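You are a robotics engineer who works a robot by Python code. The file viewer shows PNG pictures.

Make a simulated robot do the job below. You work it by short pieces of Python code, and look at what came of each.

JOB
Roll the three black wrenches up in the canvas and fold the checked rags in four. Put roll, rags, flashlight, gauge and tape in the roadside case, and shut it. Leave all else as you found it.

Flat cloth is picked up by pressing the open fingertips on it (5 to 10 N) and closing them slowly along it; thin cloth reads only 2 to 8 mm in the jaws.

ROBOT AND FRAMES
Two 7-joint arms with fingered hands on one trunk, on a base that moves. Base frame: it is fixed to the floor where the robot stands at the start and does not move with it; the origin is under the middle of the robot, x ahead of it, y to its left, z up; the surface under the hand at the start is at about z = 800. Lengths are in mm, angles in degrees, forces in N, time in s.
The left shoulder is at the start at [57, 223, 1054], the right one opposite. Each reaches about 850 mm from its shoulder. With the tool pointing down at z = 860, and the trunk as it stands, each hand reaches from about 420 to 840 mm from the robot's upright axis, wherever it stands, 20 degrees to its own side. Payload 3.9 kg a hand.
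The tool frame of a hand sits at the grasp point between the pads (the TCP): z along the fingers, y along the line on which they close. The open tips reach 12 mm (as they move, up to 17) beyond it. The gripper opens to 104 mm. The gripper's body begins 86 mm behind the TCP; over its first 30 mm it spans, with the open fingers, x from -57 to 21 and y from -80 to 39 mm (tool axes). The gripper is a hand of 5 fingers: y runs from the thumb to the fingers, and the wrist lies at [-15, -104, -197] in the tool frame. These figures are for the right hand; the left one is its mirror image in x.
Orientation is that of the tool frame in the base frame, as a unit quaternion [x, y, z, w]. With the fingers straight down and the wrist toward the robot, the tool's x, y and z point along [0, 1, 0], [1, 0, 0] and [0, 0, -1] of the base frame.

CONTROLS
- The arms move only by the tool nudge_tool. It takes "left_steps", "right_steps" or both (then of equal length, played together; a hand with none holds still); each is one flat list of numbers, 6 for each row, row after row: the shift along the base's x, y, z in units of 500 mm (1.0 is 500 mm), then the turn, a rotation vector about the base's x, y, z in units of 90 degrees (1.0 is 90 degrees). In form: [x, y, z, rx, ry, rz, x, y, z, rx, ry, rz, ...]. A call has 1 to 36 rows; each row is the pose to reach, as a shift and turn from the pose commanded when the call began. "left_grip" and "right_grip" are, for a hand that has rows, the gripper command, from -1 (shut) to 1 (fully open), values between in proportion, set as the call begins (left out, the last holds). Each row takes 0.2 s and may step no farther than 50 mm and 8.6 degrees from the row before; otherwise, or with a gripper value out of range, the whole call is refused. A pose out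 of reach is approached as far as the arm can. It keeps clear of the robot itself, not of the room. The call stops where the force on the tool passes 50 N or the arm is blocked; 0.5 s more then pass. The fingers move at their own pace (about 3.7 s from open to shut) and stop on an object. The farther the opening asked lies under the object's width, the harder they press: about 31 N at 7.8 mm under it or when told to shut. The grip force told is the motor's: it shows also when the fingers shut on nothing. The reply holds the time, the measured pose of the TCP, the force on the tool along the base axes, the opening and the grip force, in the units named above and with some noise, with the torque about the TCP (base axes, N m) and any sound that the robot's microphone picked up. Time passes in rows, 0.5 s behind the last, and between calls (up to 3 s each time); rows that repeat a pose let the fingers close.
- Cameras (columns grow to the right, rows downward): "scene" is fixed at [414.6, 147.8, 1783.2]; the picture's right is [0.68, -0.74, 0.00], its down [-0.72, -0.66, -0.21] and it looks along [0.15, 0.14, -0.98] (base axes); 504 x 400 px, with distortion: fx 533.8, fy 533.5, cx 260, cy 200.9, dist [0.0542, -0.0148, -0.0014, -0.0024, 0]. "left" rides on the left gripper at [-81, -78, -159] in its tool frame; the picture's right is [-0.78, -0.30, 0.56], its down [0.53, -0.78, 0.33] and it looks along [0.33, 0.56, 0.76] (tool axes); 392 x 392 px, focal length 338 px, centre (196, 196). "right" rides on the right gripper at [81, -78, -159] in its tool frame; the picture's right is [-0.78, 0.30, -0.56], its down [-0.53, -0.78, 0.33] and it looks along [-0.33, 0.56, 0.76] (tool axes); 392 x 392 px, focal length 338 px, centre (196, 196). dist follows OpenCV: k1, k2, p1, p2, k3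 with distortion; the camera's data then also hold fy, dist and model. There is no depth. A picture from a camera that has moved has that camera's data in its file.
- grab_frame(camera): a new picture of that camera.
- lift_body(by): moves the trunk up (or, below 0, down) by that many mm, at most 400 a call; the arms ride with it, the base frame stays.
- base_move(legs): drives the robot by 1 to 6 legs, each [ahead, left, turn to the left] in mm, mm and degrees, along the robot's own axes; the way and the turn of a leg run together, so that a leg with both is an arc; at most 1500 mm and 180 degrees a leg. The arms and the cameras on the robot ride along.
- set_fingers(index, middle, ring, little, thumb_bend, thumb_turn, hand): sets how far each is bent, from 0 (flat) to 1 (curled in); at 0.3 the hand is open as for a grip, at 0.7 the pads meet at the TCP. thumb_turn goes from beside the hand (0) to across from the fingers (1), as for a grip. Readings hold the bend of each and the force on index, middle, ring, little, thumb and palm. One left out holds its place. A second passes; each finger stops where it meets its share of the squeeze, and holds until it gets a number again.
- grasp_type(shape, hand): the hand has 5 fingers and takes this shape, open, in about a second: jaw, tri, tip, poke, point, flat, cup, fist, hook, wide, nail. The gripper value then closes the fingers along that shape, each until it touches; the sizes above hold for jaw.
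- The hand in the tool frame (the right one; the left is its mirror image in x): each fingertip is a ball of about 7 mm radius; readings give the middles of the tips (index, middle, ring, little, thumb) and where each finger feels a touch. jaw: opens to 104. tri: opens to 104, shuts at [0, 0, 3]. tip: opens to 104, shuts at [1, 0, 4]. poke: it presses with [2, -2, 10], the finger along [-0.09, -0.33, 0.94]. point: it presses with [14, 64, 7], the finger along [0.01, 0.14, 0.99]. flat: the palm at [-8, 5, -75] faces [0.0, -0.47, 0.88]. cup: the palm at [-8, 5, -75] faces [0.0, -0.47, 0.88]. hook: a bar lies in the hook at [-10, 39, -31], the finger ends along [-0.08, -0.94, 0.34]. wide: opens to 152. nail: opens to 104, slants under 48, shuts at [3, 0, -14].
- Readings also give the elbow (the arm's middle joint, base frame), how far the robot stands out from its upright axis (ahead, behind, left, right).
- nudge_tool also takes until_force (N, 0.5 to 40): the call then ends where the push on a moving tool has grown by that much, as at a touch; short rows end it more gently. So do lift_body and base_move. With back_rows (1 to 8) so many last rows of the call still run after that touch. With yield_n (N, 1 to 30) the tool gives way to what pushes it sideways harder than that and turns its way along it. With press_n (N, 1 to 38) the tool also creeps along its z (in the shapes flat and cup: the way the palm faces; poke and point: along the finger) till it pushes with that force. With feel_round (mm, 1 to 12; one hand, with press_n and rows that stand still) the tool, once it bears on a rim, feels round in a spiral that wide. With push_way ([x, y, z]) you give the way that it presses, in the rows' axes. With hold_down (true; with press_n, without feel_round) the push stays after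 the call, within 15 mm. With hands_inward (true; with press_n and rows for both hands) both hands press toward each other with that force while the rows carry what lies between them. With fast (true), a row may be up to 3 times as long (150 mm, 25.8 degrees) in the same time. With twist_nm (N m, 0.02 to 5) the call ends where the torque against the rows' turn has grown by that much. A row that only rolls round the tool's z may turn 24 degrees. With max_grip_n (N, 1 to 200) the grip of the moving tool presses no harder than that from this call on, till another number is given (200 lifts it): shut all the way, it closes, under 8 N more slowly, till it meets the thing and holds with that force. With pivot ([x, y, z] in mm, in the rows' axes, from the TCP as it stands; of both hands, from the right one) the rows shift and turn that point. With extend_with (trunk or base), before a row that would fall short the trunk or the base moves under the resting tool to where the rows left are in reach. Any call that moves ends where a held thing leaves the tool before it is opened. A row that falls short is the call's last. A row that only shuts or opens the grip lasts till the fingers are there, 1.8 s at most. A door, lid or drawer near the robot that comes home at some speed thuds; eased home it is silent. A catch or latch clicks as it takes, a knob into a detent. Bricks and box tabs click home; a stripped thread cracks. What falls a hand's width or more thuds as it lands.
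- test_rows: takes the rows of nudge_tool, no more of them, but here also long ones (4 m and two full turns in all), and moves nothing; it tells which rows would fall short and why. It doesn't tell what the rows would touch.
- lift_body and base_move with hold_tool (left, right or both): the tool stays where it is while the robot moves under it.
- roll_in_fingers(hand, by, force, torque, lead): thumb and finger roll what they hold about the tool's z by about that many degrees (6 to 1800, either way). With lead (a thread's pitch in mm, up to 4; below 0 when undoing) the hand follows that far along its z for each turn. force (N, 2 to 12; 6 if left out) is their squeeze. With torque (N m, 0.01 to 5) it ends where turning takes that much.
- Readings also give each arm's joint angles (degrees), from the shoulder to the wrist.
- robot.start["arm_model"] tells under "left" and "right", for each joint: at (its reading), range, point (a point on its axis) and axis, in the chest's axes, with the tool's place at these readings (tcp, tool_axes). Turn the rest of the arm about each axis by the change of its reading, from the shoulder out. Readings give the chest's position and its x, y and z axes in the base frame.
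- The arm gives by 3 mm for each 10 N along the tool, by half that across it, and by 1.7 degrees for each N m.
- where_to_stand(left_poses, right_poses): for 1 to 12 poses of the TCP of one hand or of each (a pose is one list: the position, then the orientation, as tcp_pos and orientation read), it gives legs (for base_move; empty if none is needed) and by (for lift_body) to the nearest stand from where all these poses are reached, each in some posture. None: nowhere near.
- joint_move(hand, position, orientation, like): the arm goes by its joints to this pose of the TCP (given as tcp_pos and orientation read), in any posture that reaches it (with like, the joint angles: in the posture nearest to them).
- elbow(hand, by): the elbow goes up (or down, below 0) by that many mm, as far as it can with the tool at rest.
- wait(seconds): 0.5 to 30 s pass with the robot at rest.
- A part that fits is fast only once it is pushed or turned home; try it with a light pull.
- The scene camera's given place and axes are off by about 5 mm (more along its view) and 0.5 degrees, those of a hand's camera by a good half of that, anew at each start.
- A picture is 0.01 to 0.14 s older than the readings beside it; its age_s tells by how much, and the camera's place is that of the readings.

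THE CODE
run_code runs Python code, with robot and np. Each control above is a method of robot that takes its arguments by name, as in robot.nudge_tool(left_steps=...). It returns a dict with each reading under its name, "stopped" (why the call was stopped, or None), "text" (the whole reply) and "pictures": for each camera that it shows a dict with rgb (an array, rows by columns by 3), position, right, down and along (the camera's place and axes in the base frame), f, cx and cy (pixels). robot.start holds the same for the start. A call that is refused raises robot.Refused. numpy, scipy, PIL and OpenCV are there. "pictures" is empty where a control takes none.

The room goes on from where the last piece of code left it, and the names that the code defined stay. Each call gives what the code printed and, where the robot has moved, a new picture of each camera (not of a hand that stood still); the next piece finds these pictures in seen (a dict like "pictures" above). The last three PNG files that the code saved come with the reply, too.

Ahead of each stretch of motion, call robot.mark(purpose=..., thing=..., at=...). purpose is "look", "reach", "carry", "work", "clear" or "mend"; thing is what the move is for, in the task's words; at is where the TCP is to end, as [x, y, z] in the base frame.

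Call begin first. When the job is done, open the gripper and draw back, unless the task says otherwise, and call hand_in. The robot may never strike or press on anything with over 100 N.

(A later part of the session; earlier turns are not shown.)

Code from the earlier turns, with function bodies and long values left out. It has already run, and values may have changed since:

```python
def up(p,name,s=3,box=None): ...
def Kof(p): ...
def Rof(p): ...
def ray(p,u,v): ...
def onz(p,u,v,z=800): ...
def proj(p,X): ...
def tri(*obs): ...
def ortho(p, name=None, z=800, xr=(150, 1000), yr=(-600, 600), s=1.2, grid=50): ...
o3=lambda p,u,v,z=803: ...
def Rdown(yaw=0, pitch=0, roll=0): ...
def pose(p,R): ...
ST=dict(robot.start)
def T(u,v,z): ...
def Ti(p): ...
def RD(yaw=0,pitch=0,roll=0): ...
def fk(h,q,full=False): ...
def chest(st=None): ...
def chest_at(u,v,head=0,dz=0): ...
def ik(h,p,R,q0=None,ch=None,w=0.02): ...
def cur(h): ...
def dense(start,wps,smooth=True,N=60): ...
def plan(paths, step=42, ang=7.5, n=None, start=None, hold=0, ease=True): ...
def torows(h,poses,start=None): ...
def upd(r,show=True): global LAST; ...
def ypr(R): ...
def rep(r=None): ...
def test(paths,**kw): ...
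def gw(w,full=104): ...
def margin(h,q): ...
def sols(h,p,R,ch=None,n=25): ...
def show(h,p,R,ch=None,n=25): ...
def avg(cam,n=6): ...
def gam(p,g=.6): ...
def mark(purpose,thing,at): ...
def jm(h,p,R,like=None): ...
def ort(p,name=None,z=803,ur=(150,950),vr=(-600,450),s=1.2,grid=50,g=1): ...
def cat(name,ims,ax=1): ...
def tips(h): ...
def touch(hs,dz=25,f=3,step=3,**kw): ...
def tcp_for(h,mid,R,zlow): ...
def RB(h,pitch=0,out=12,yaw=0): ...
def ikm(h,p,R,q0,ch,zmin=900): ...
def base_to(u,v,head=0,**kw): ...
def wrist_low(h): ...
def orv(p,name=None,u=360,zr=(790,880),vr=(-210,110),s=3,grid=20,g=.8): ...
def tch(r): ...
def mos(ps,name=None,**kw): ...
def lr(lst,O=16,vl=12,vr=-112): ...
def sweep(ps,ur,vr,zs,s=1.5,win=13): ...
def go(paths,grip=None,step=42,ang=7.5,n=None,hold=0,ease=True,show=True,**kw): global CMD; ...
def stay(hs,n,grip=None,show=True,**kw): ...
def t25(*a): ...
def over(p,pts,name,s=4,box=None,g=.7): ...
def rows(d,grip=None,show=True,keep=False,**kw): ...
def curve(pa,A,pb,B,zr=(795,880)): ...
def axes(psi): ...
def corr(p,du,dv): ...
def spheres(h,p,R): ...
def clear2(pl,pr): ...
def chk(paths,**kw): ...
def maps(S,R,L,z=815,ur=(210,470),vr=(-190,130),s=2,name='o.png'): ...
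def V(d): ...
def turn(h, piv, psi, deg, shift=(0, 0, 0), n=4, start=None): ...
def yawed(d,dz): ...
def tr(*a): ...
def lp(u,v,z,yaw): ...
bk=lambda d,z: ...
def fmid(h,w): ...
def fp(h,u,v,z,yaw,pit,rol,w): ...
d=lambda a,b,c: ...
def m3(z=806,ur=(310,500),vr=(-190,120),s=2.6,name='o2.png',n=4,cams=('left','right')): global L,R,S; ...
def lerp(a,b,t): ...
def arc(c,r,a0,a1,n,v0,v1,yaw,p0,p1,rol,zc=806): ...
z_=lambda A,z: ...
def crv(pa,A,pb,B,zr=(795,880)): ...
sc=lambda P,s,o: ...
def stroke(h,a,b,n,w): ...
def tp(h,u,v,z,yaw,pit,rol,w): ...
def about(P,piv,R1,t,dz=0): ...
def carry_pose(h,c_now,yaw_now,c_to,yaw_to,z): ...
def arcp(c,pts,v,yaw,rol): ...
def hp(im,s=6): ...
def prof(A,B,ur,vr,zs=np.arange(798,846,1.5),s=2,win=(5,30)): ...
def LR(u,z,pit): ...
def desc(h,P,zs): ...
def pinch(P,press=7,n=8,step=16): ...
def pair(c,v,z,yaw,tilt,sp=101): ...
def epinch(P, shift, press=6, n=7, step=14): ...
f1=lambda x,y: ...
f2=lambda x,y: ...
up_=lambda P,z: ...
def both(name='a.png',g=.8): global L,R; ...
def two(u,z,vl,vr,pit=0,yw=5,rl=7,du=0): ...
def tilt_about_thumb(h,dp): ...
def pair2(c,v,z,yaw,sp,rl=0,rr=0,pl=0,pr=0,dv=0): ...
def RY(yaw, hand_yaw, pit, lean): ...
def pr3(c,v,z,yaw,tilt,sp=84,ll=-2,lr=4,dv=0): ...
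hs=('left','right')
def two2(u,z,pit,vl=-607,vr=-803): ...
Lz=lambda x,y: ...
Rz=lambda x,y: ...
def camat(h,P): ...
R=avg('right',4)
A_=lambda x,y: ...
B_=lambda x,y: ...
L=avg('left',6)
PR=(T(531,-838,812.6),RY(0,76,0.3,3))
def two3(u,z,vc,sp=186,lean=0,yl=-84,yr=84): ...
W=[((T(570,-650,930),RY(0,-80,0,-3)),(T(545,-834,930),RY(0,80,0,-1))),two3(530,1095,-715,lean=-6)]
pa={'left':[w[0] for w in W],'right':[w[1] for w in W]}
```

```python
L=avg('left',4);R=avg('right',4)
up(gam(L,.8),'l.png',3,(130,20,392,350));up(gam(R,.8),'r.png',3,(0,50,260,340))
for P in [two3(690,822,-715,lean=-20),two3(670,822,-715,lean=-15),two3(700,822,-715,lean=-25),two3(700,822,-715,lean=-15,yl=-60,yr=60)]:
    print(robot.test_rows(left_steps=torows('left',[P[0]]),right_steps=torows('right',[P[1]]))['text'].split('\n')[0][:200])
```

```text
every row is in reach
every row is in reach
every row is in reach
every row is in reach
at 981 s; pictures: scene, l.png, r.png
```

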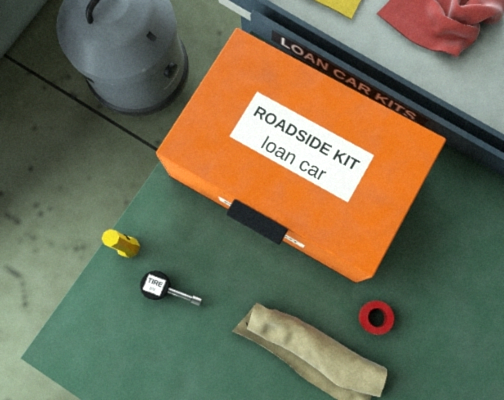

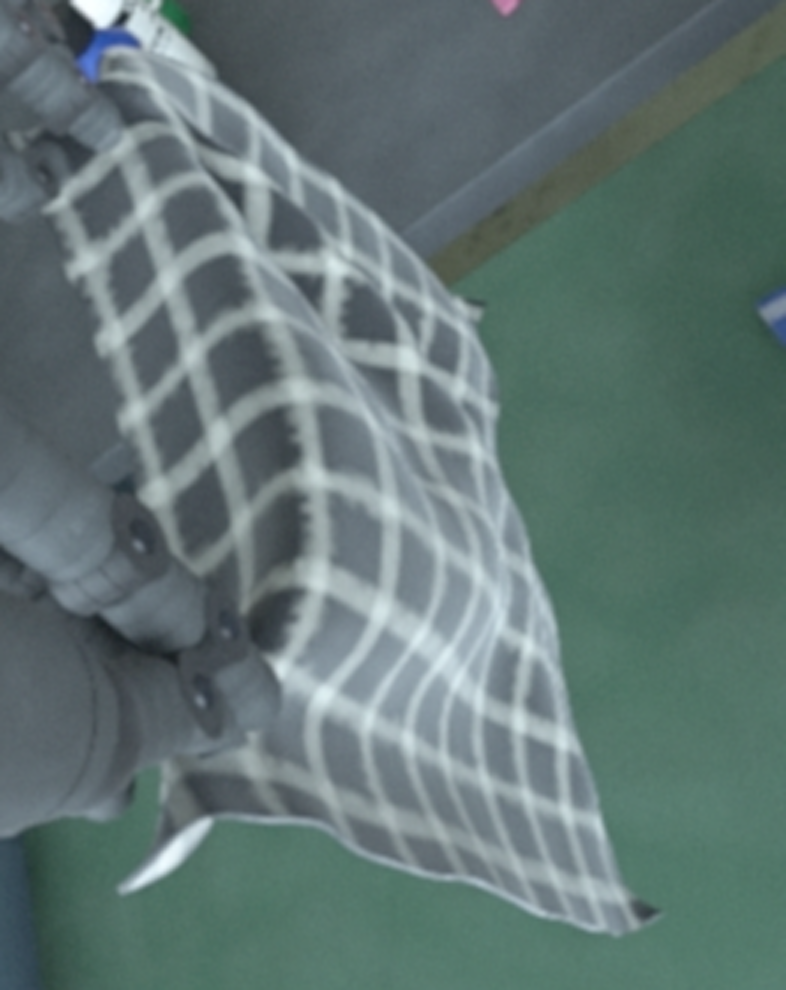

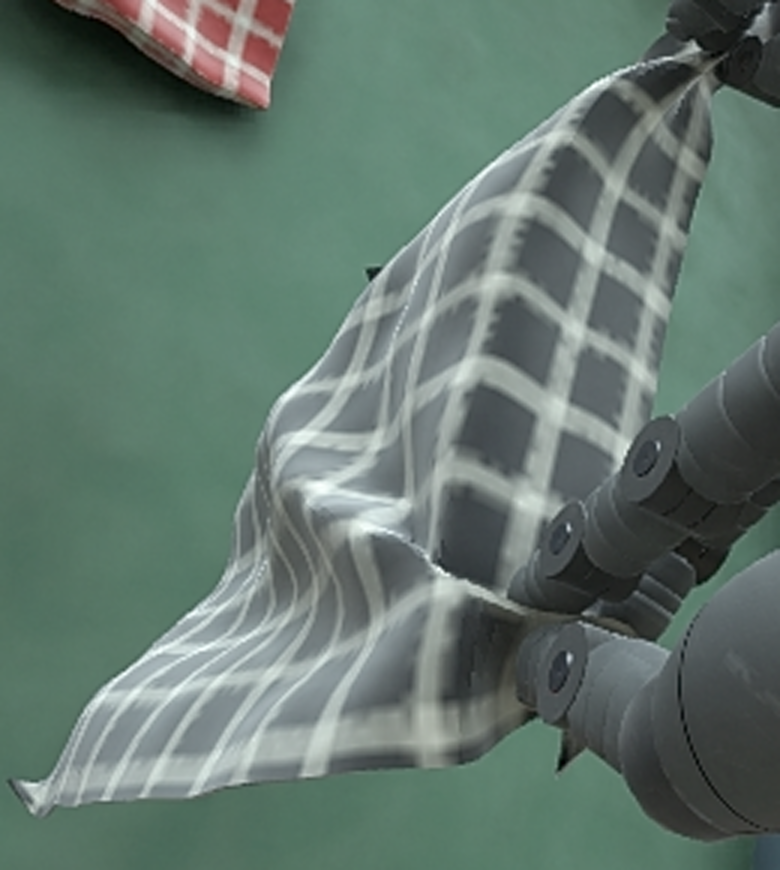

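```python
print(tr((L,350,324),(R,122.3,139.7)),tr((L,291.7,120.7),(R,2.7,309.7)))
```

```text
(array([ 532.9, -589.3,  859.8]), [1.5, 1.5]) (array([ 491.9, -840.5,  869.5]), [0.7, 0.7])
at 981 s; pictures: none, as the robot has not moved
```

```python
def two4(u,z,vc,du,lean): 
    a,b=two3(u,z,vc,lean=lean);return (a[0]+V([-du,0,0]),a[1]),(b[0]+V([du,0,0]),b[1])
W=[two4(462,1058,-703,6,-4),two4(478,1022,-700,6,-6),two4(590,922,-700,3,-13),two4(706,826,-700,0,-20)]
pa={'left':[w[0] for w in W],'right':[w[1] for w in W]}
chk(pa,step=24)
mark('work','grey checked rag',W[-1][0][0])
r=go(pa,step=24)
both()
m3(z=803,ur=(420,780),vr=(-880,-520),s=2.3,name='o2.png')
```

```text
cam/body clearance [(206, 62), (204, 62), (203, 62), (203, 62), (202, 62), (202, 62), (202, 62), (203, 62), (203, 62), (203, 62), (204, 62), (204, 62), (205, 62), (205, 62), (206, 62), (206, 62), (206, 62), (207, 62), (207, 62), (207, 62)]
20 rows: every row is in reach
t 986.6 stopped: None
  L uvz [ 705.8 -608.2  826.1] ypr [-83.7   2.2  19.8] F [-2.2, 0.7, 0.2] w 0.0 g 30.8 ff [0.0, 0.0, 0.0, 0.1, 0.0, 0.0]
  R uvz [ 705.5 -793.7  827.1] ypr [ 84.    2.2 -19.6] F [0.3, -0.1, 0.6] w 1.5 g 30.6 ff [0.0, 0.0, 0.0, 0.0, 0.0, 0.0]
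   ["left joints allow a turn about the tool's z of: [0.0, -150.0]", "right joints allow a turn about the tool's z of: [30.0, 0.0]", 'stops so far: 1']
at 987 s; pictures: scene, right, left, a.png, o2.png
```

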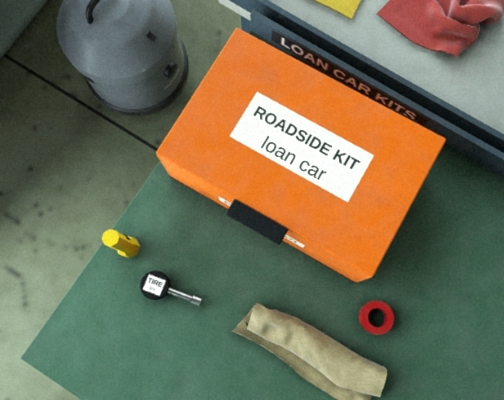

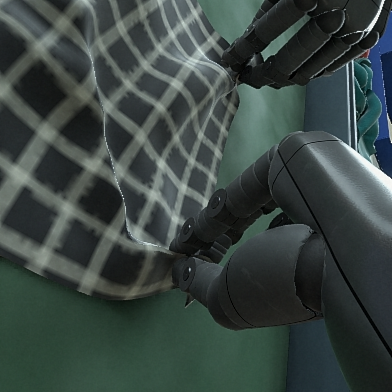

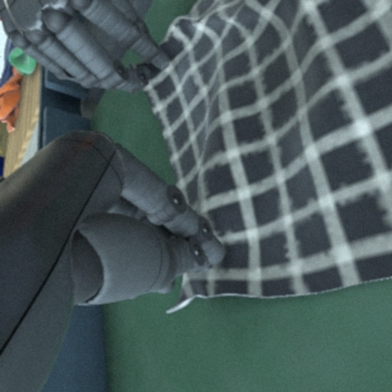

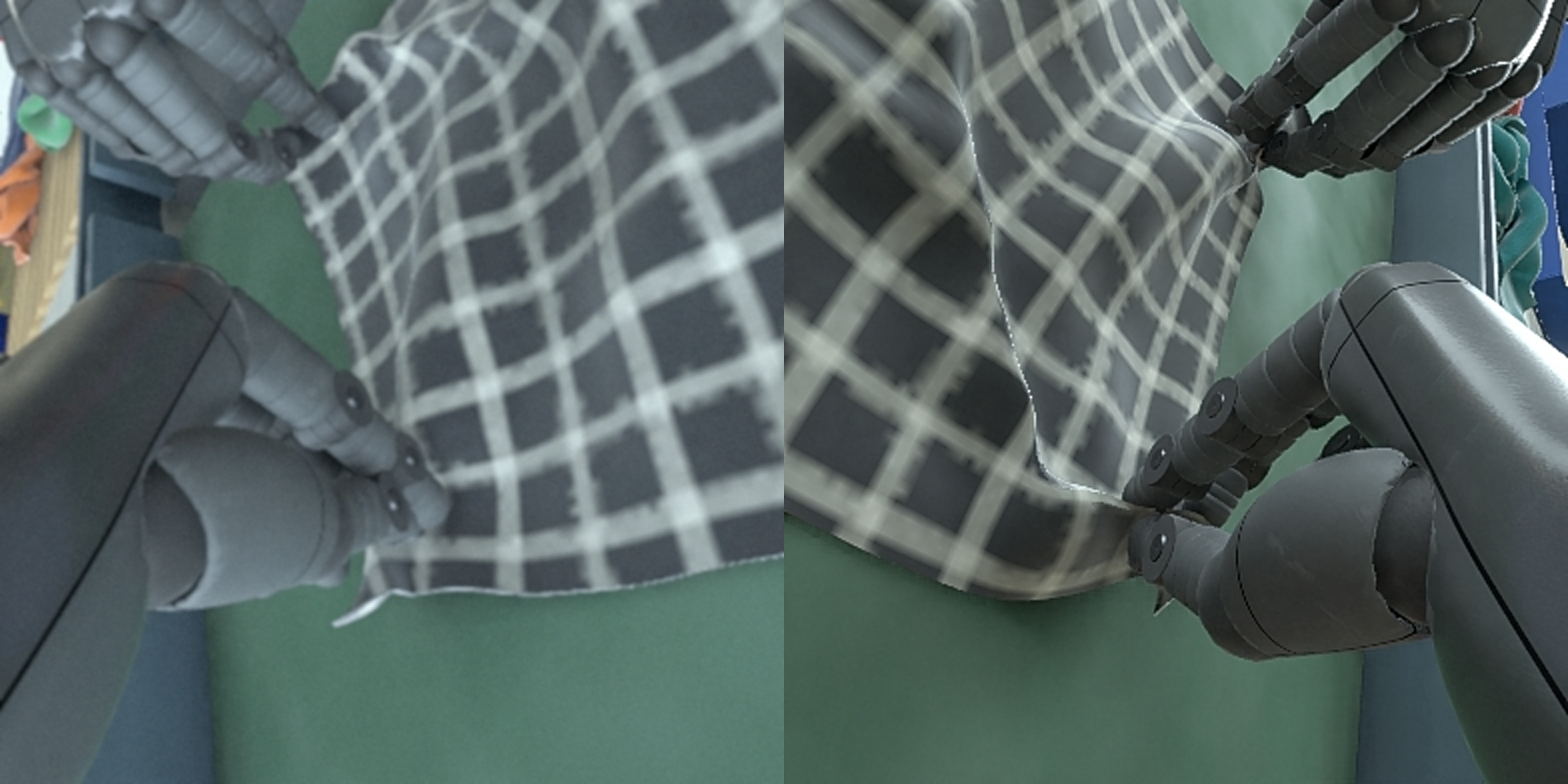

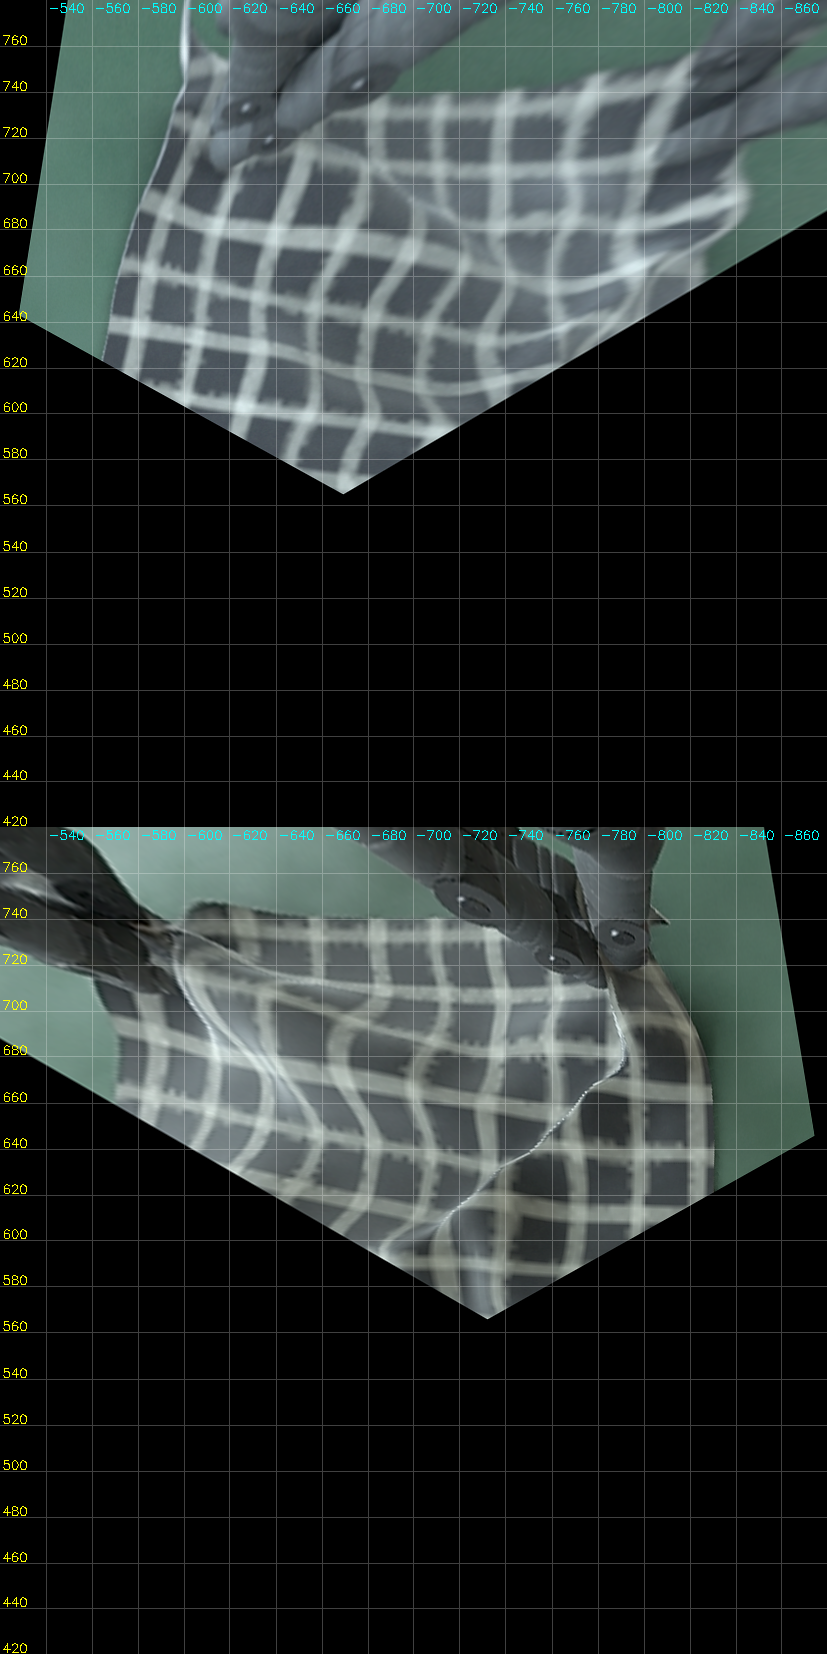

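```python
mark('clear','grey checked rag',T(590,-590,915))
sg={'left':1,'right':-1}
r=rows({h:[(cur(h)[0]+V([0,sg[h],0.1])*k,cur(h)[1]) for k in (2,5,8,11,14,16,17)] for h in hs},grip={h:gw(42) for h in hs},show=False)
pa={'left':[(cur('left')[0]+V([-4,3,40]),cur('left')[1]),(T(640,-585,900),RY(0,-45,0,-8)),(T(572,-582,915),RD(-8,0,-3))],'right':[(cur('right')[0]+V([-4,-3,40]),cur('right')[1]),(T(640,-815,900),RY(0,45,0,-8)),(T(572,-818,915),RD(8,0,3))]}
chk(pa,step=36,ang=8)
r=go(pa,step=36,ang=8)
both()
m3(z=803,ur=(430,790),vr=(-880,-520),s=2.3,name='o2.png')
```

```text
cam/body clearance [(239, 99), (241, 104), (238, 111), (233, 117), (228, 124), (202, 133), (178, 143), (152, 152), (128, 162), (105, 173), (85, 183), (68, 195), (62, 199)]
13 rows: every row is in reach
t 992.1 stopped: None
  L uvz [ 572.  -581.9  914.8] ypr [-8.3 -0.1 -2.9] F [-1.7, 0.5, 0.5] w 42.6 g 0.0 ff [0.0, 0.0, 0.0, 0.1, 0.0, 0.0]
  R uvz [ 572.1 -818.   915. ] ypr [ 7.9 -0.2  2.7] F [0.3, 0.0, 0.3] w 42.8 g 0.1 ff [0.0, 0.1, 0.0, 0.0, 0.0, 0.0]
   ["left joints allow a turn about the tool's z of: [110.0, -120.0]", "right joints allow a turn about the tool's z of: [130.0, -120.0]", 'stops so far: 1']
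at 992 s; pictures: scene, right, left, a.png, o2.png
```

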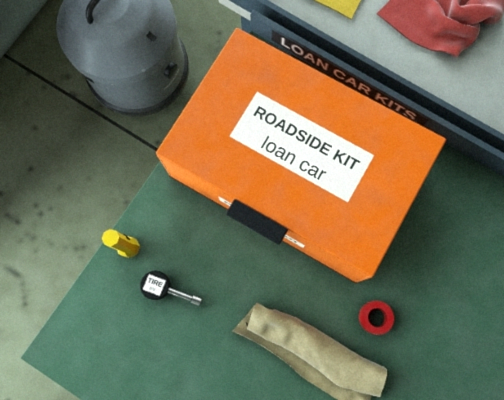

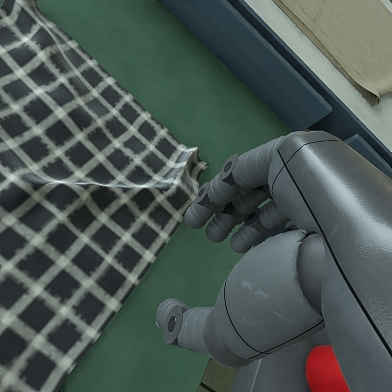

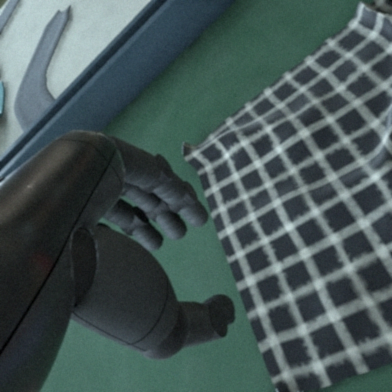

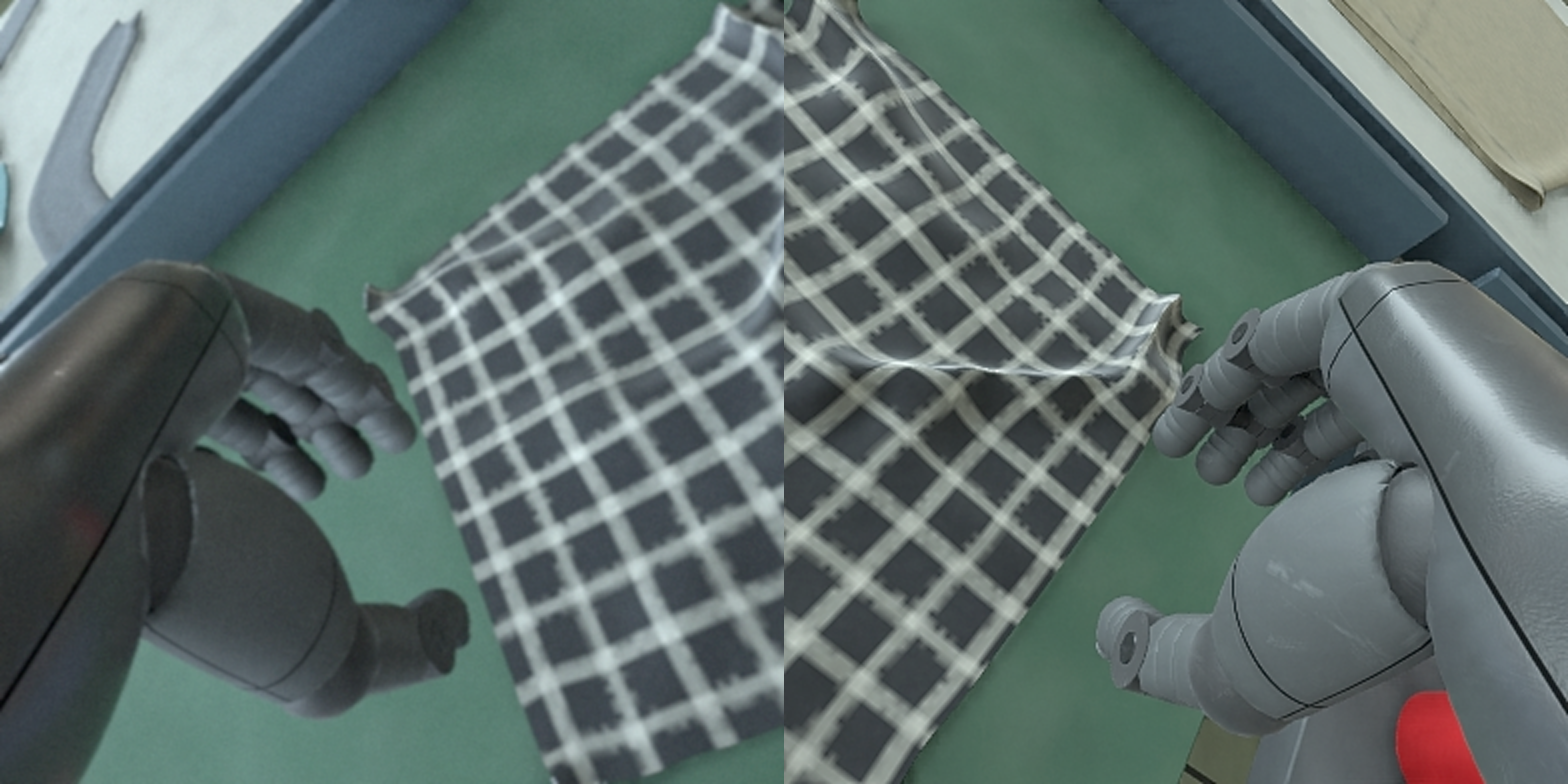

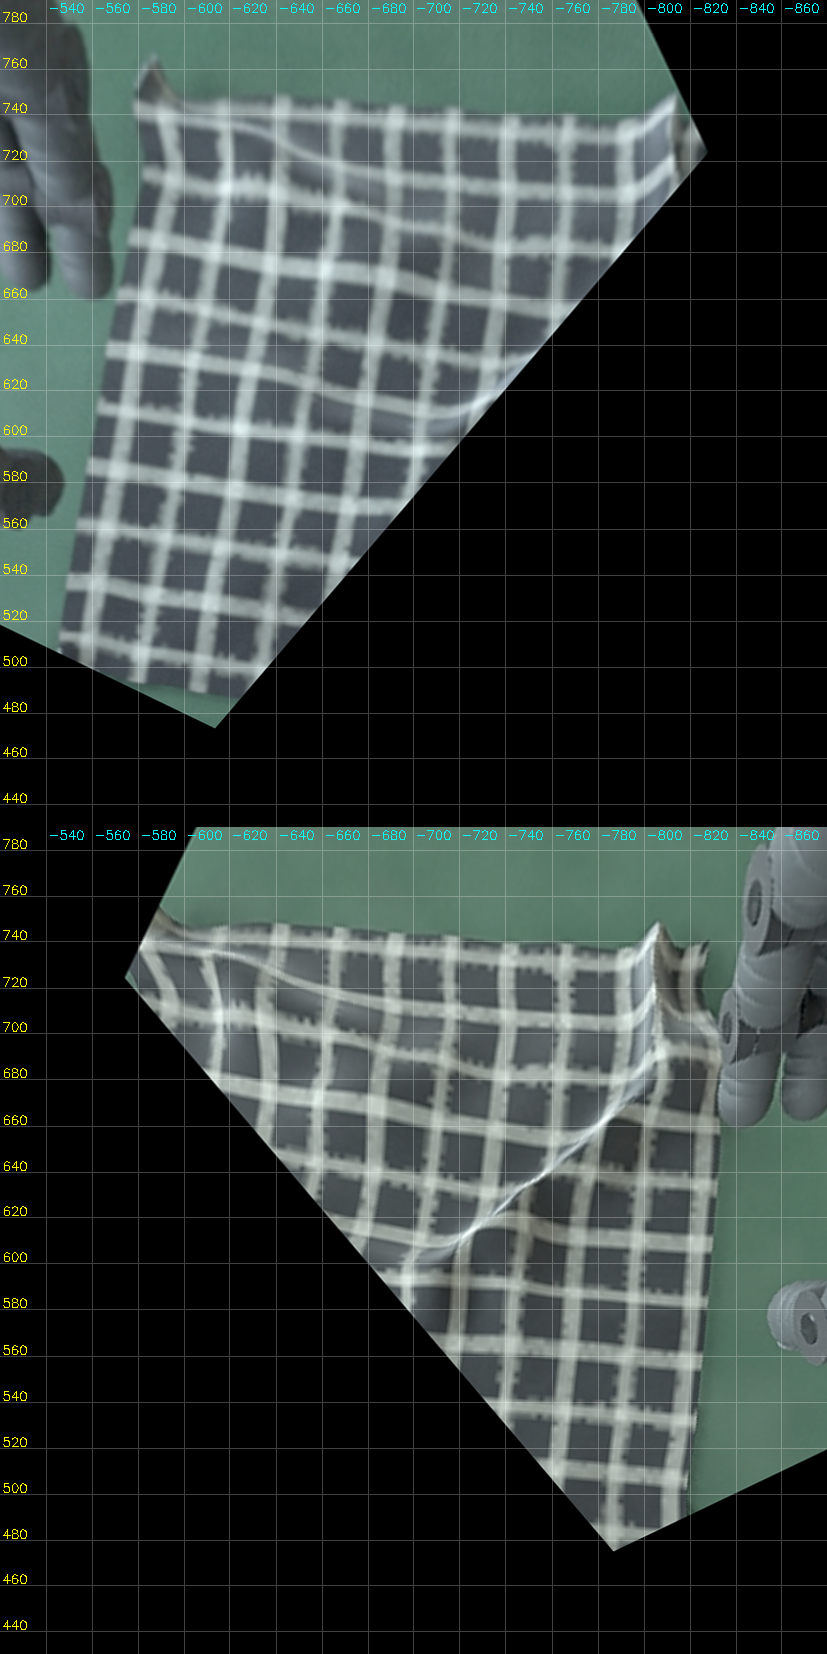

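```python
PL=(T(631,-599,812.8),RD(-8,1.2,-4));PR=(T(609,-801,812.8),RD(-4,1,4))
print(clear2(PL,PR))
mark('reach','grey checked rag',PL[0])
pa={'left':[up_(PL,30),up_(PL,10)],'right':[up_(PR,30),up_(PR,10)]}
chk(pa,step=36)
r=go(pa,step=36,show=False)
r=pinch({'left':PL,'right':PR},press=7)
print(ST['left_fingertips'],ST['right_fingertips'])
both()
```

```text
(17, 169)
cam/body clearance [(51, 191), (35, 179), (22, 171), (17, 169), (17, 169)]
5 rows: every row is in reach
left [[657.2, -610.6, 811.3], [658.9, -592.5, 810.0], [601.4, -596.2, 809.8]]
right [[636.3, -795.9, 809.1], [636.1, -813.4, 808.7], [579.3, -798.5, 809.4]]
t 999.2 stopped: None
  L uvz [ 630.5 -598.9  813.1] ypr [-8.   1.5 -4.4] F [-1.6, 0.6, 7.0] w 0.0 g 30.6 ff [0.0, 0.0, 0.0, 0.0, 0.0, 0.0]
  R uvz [ 608.6 -800.6  812.5] ypr [-3.6  1.3  4.1] F [-0.7, -0.3, 7.1] w 0.0 g 30.5 ff [0.0, 0.1, 0.0, 0.0, 0.0, 0.0]
   ["left joints allow a turn about the tool's z of: [80.0, -90.0]", "right joints allow a turn about the tool's z of: [100.0, -100.0]", 'stops so far: 1']
[[-6.0, 4.0, 4.8], [11.4, 4.1, 3.0], [28.2, 0.2, 1.2], [41.9, 1.8, -11.2], [0.3, -6.4, 3.7]] [[7.1, 3.0, 4.8], [-12.0, 3.7, 3.1], [-28.6, -0.5, 0.3], [-43.0, 0.7, -13.0], [2.0, -10.0, 2.8]]
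at 999 s; pictures: scene, right, left, a.png
```

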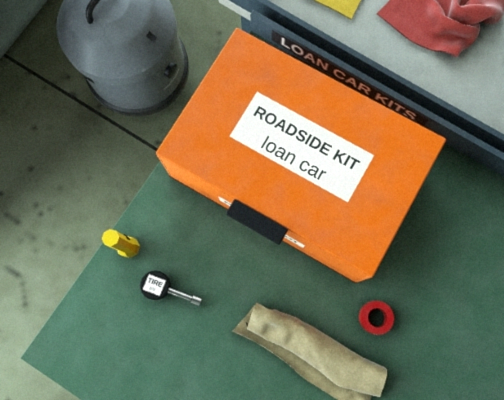

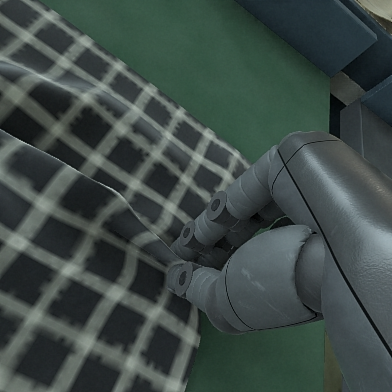

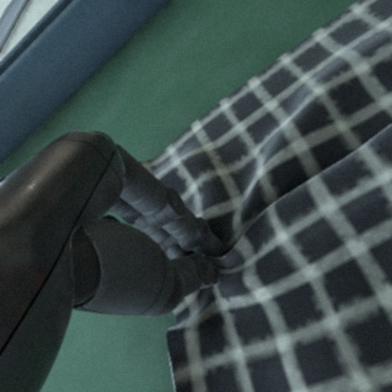

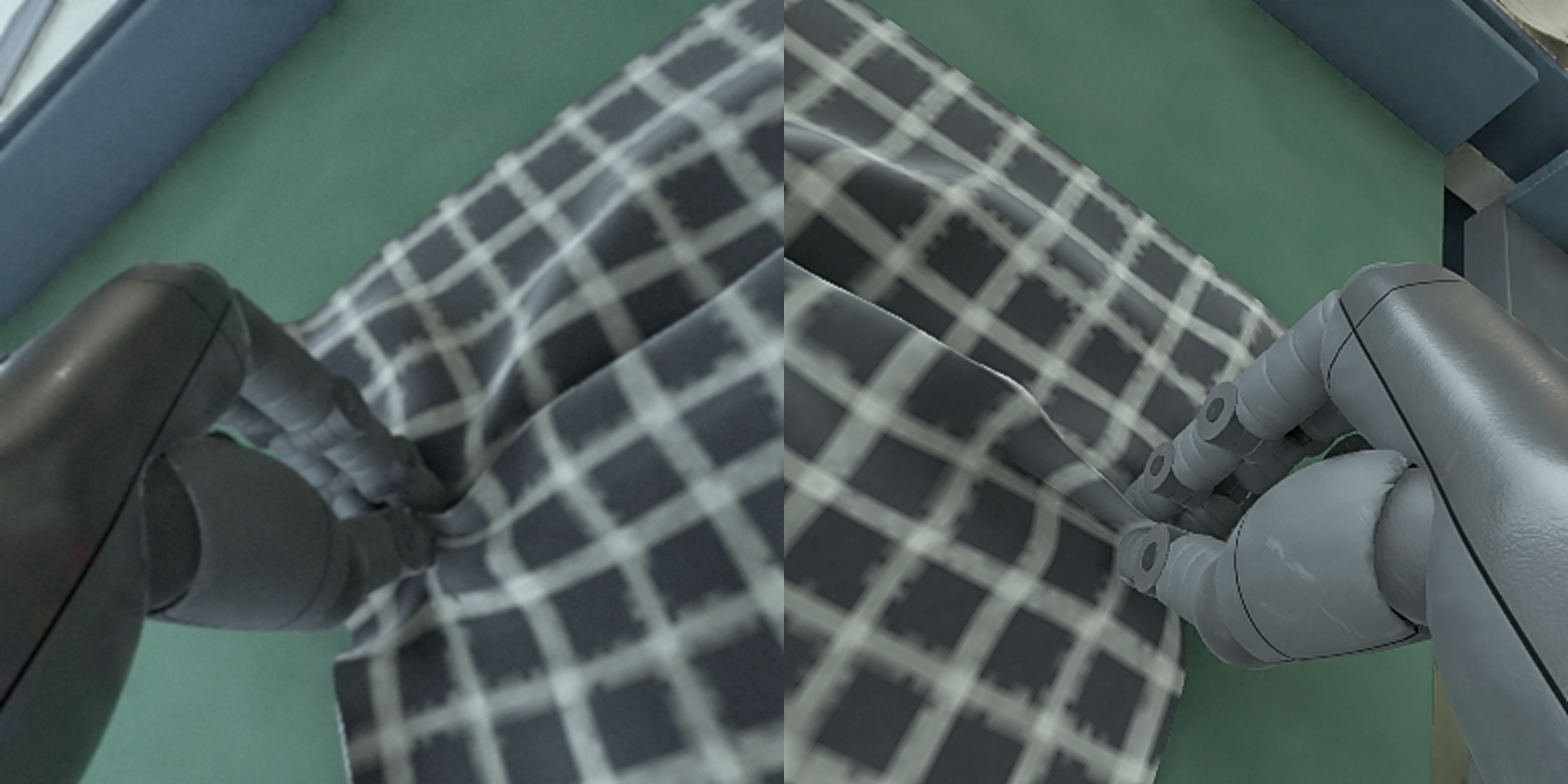

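```python
def two5(u,z,pit,du=0,vl=-597,vr=-803): return (T(u+du,vl,z),RD(-3,pit,-4)),(T(u-du,vr,z),RD(1,pit,4))
W=[two5(617,870,0,9),two5(585,945,0,4),two5(500,955,0),two5(442,945,0)]
pa={'left':[w[0] for w in W],'right':[w[1] for w in W]}
mark('work','grey checked rag',W[-1][0][0])
chk(pa,step=24)
r=go(pa,step=24)
both()
```

```text
cam/body clearance [(20, 170), (21, 171), (22, 172), (22, 173), (22, 172), (21, 172), (20, 171), (20, 171), (20, 171), (20, 171), (20, 171), (20, 171), (20, 171), (20, 171)]
14 rows: every row is in reach
t 1002.5 stopped: None
  L uvz [ 442.5 -596.7  941.5] ypr [-2.9 -0.2 -3.8] F [-1.8, -0.1, 0.4] w 0.0 g 31.1 ff [0.1, 0.0, 0.0, 0.0, 0.0, 0.0]
  R uvz [ 442.  -803.2  941. ] ypr [ 0.7 -0.1  3.9] F [0.4, -0.2, 0.0] w 0.0 g 31.4 ff [0.1, 0.0, 0.0, 0.0, 0.1, 0.0]
   ["left joints allow a turn about the tool's z of: [220.0, -130.0]", "right joints allow a turn about the tool's z of: [130.0, -220.0]", 'stops so far: 1']
at 1004 s; pictures: scene, right, left, a.png
```

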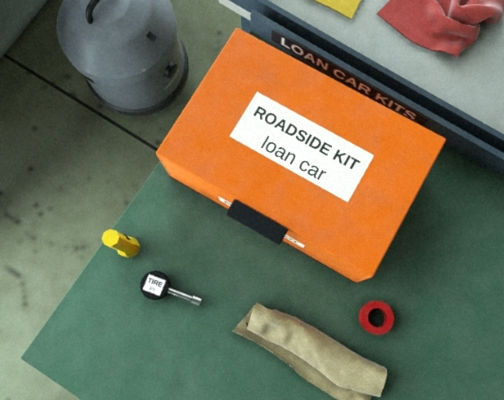

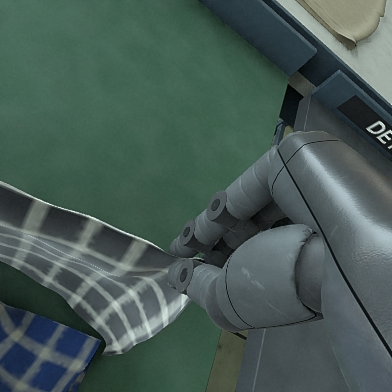

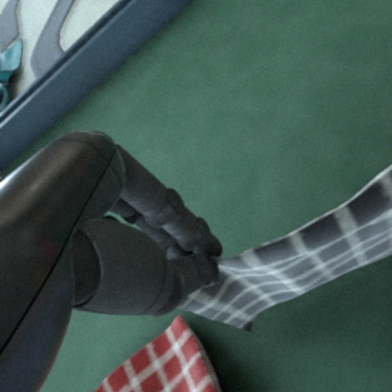

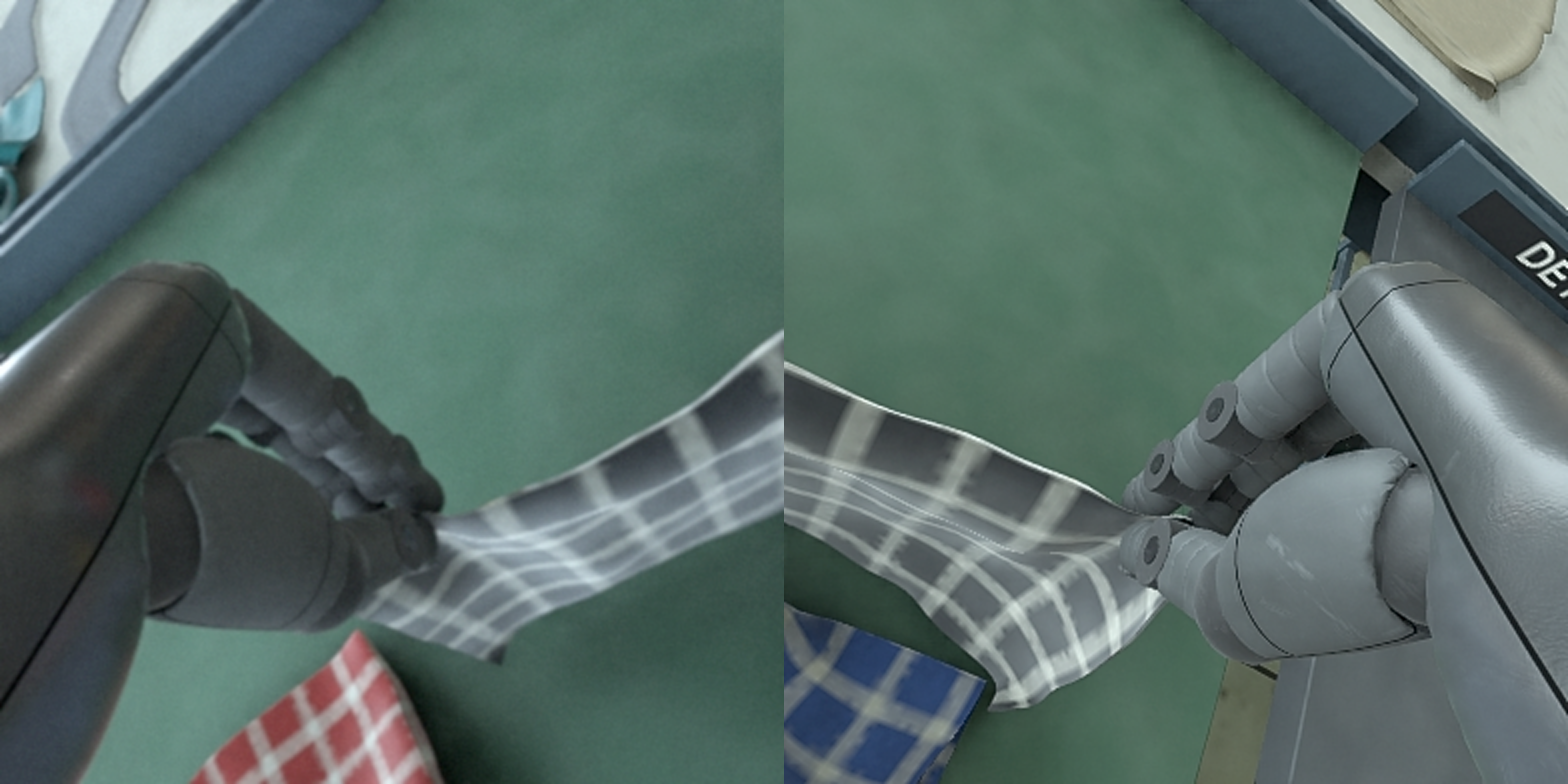

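```python
W=[two5(494,908,-11),two5(550,862,-20),two5(600,821,-25)]
pa={'left':[w[0] for w in W],'right':[w[1] for w in W]}
mark('work','grey checked rag',W[-1][0][0])
chk(pa,step=24)
r=go(pa,step=24)
both('b.png')
mark('clear','grey checked rag',T(545,-590,925))
r=rows({h:[(cur(h)[0]+V([1,0,1])*k,cur(h)[1]) for k in (0.5,1,2,3,4,5)] for h in hs},grip={h:gw(42) for h in hs},show=False)
pa={'left':[(cur('left')[0]+V([14,0,28]),cur('left')[1]),(T(535,-585,925),RD(-18,-3,-3))],'right':[(cur('right')[0]+V([14,0,28]),cur('right')[1]),(T(550,-812,925),RD(24,-3,3))]}
r=go(pa,step=36)
both()
m3(z=806,ur=(420,640),vr=(-880,-540),s=2.8,name='o2.png')
```

```text
cam/body clearance [(19, 171), (20, 171), (20, 170), (19, 170), (19, 169), (19, 169), (18, 168), (18, 168), (18, 168), (17, 168)]
10 rows: every row is in reach
t 1006.6 stopped: None
  L uvz [ 599.  -597.3  820.9] ypr [ -2.8 -25.2  -4. ] F [-1.6, 0.2, 0.0] w 0.0 g 30.7 ff [0.1, 0.1, 0.0, 0.0, 0.1, 0.0]
  R uvz [ 599.6 -803.1  821. ] ypr [  1.2 -25.1   4.1] F [0.0, 0.2, 0.0] w 0.0 g 31.0 ff [0.0, 0.0, 0.0, 0.0, 0.0, 0.1]
   ["left joints allow a turn about the tool's z of: [50.0, -50.0]", "right joints allow a turn about the tool's z of: [60.0, -50.0]", 'stops so far: 1']
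t 1011.0 stopped: None
  L uvz [ 534.4 -584.9  924.6] ypr [-18.2  -3.2  -2.8] F [-1.5, 0.2, 0.1] w 43.5 g 0.1 ff [0.1, 0.0, 0.1, 0.0, 0.0, 0.0]
  R uvz [ 550.5 -812.   924.8] ypr [24.  -3.1  3.3] F [0.4, -0.1, 0.4] w 42.2 g 0.0 ff [0.0, 0.0, 0.0, 0.0, 0.0, 0.0]
   ["left joints allow a turn about the tool's z of: [120.0, -140.0]", "right joints allow a turn about the tool's z of: [140.0, -100.0]", 'stops so far: 1']
at 1011 s; pictures: scene, right, left, b.png, a.png, o2.png
```

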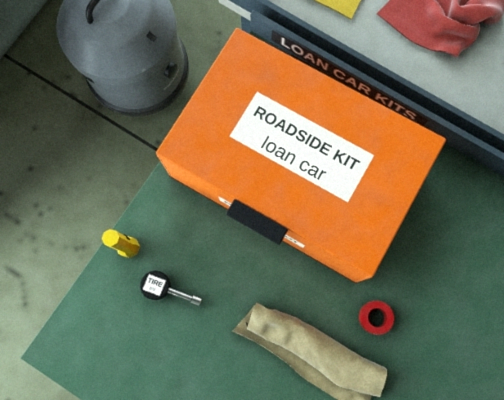

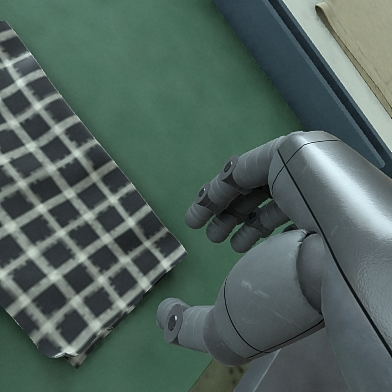

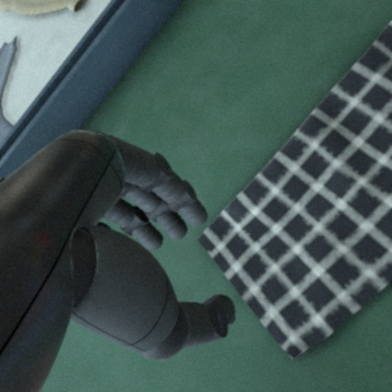

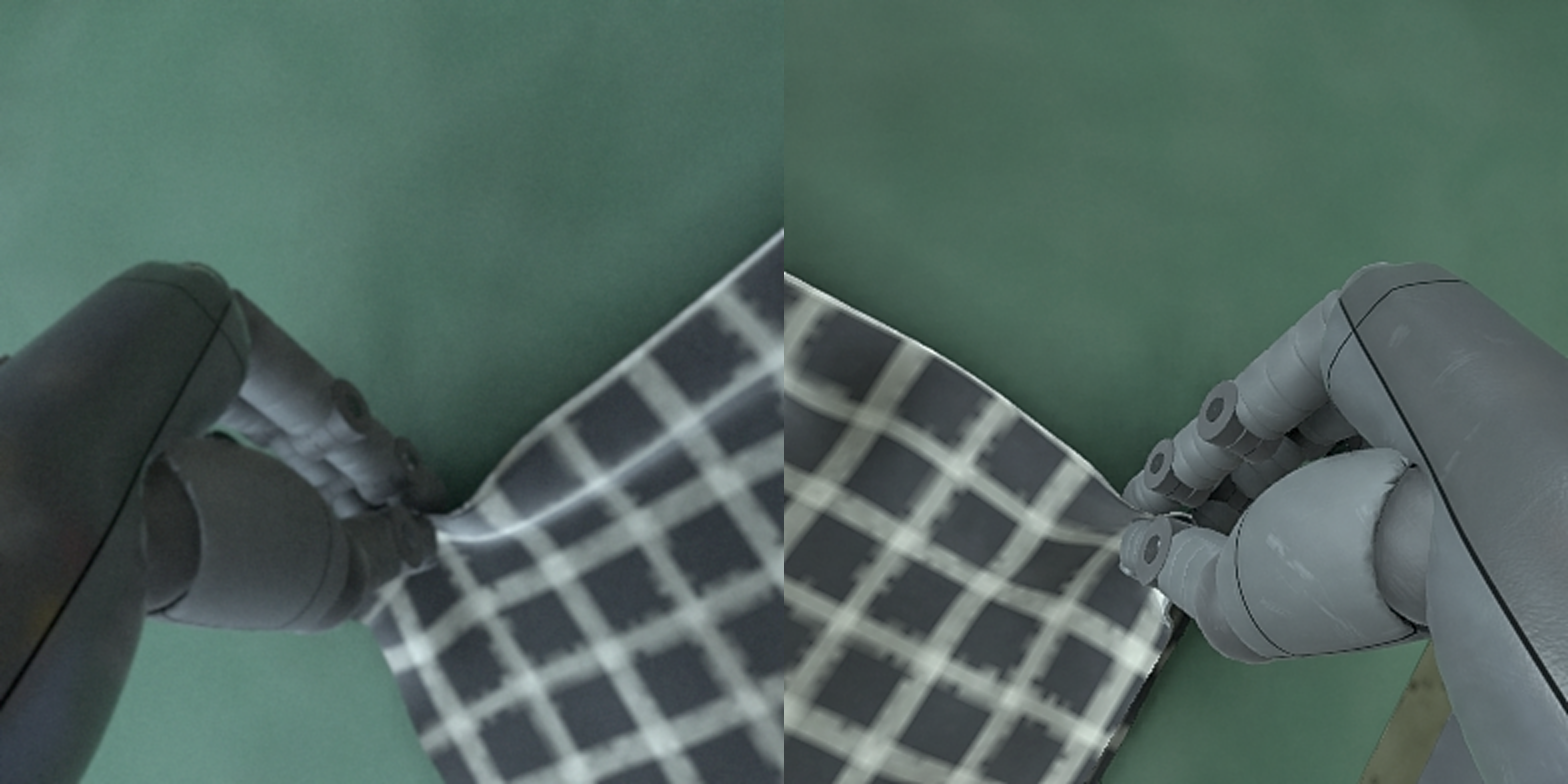

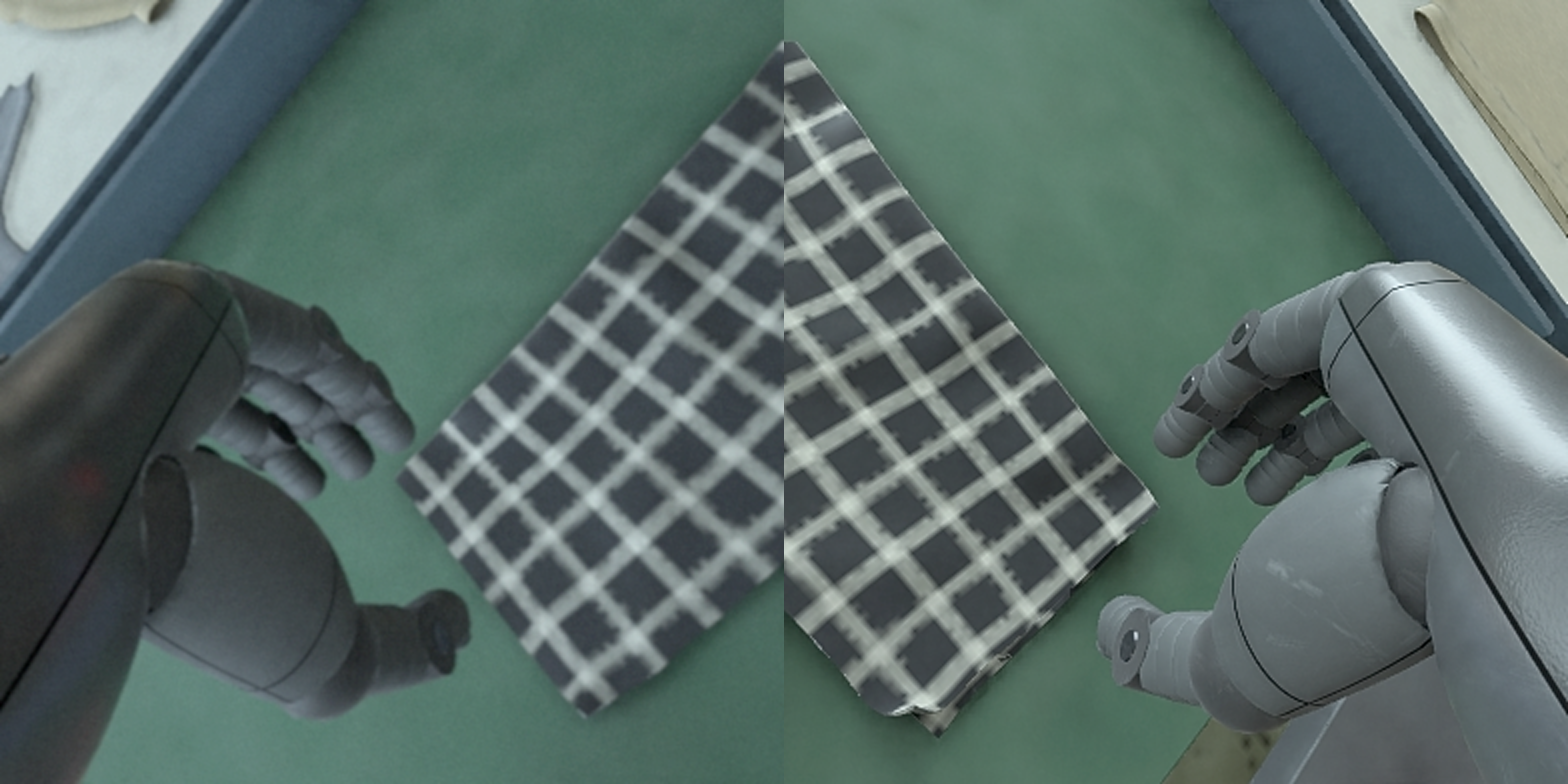

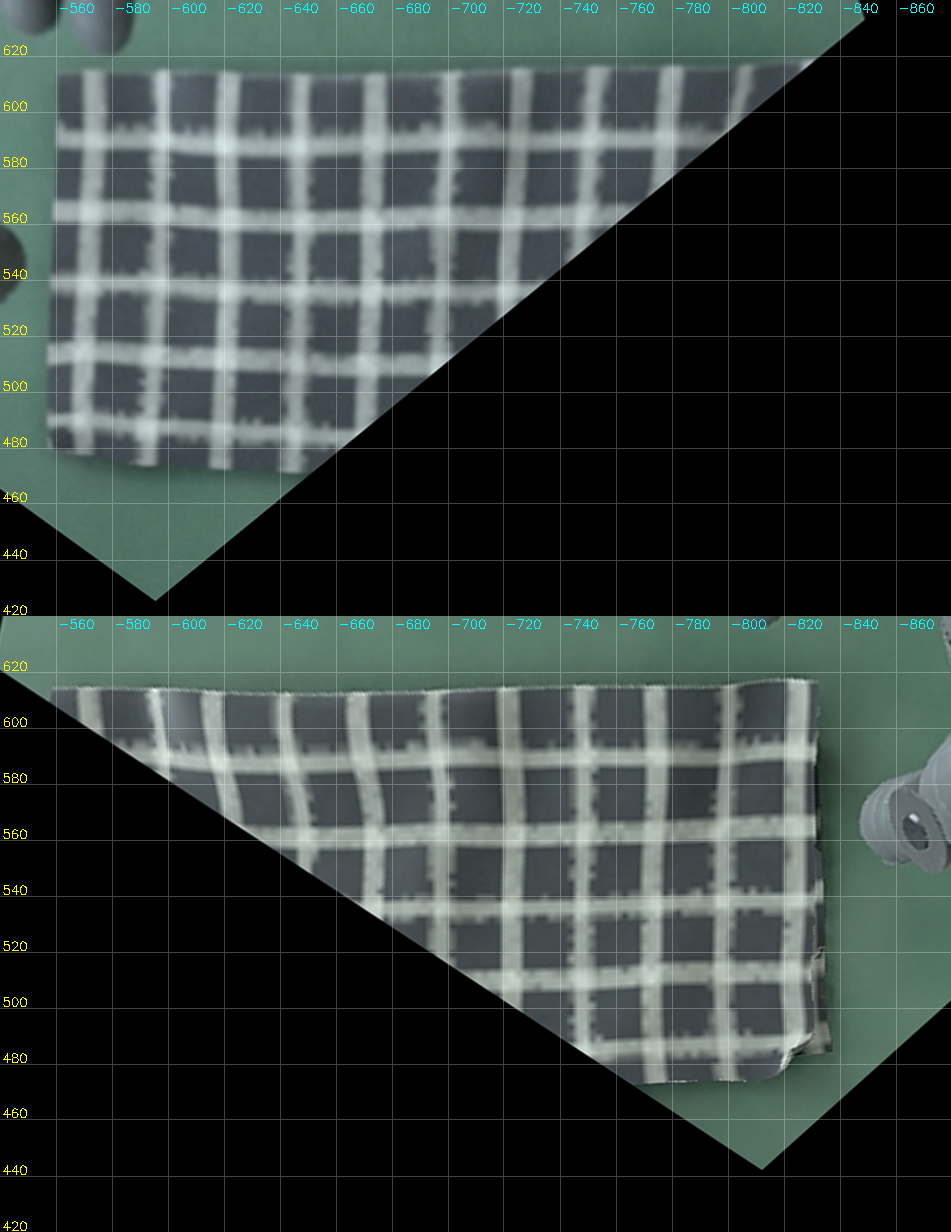

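```python
PL=(T(500,-695,813.5),RY(0,-90,0.3,-1.5));PR=(T(599,-696,812.5),RY(0,90,0.3,2))
pa={'left':[(T(505,-620,915),RD(-60,0,0)),(T(499,-684,880),RD(-88,0,1.5)),up_(PL,26)],'right':[(T(590,-785,915),RY(0,62,0,0)),(T(600,-710,878),RY(0,88,0,1)),up_(PR,14)]}
chk(pa,step=42,ang=8);print(clear2(up_(PL,26),PR))
```

```text
cam/body clearance [(106, 168), (128, 158), (147, 144), (163, 128), (161, 110), (149, 90), (131, 66), (101, 43), (72, 35), (54, 34), (39, 28), (34, 27)]
12 rows: every row is in reach
(22, 30)
at 1011 s; pictures: scene
```

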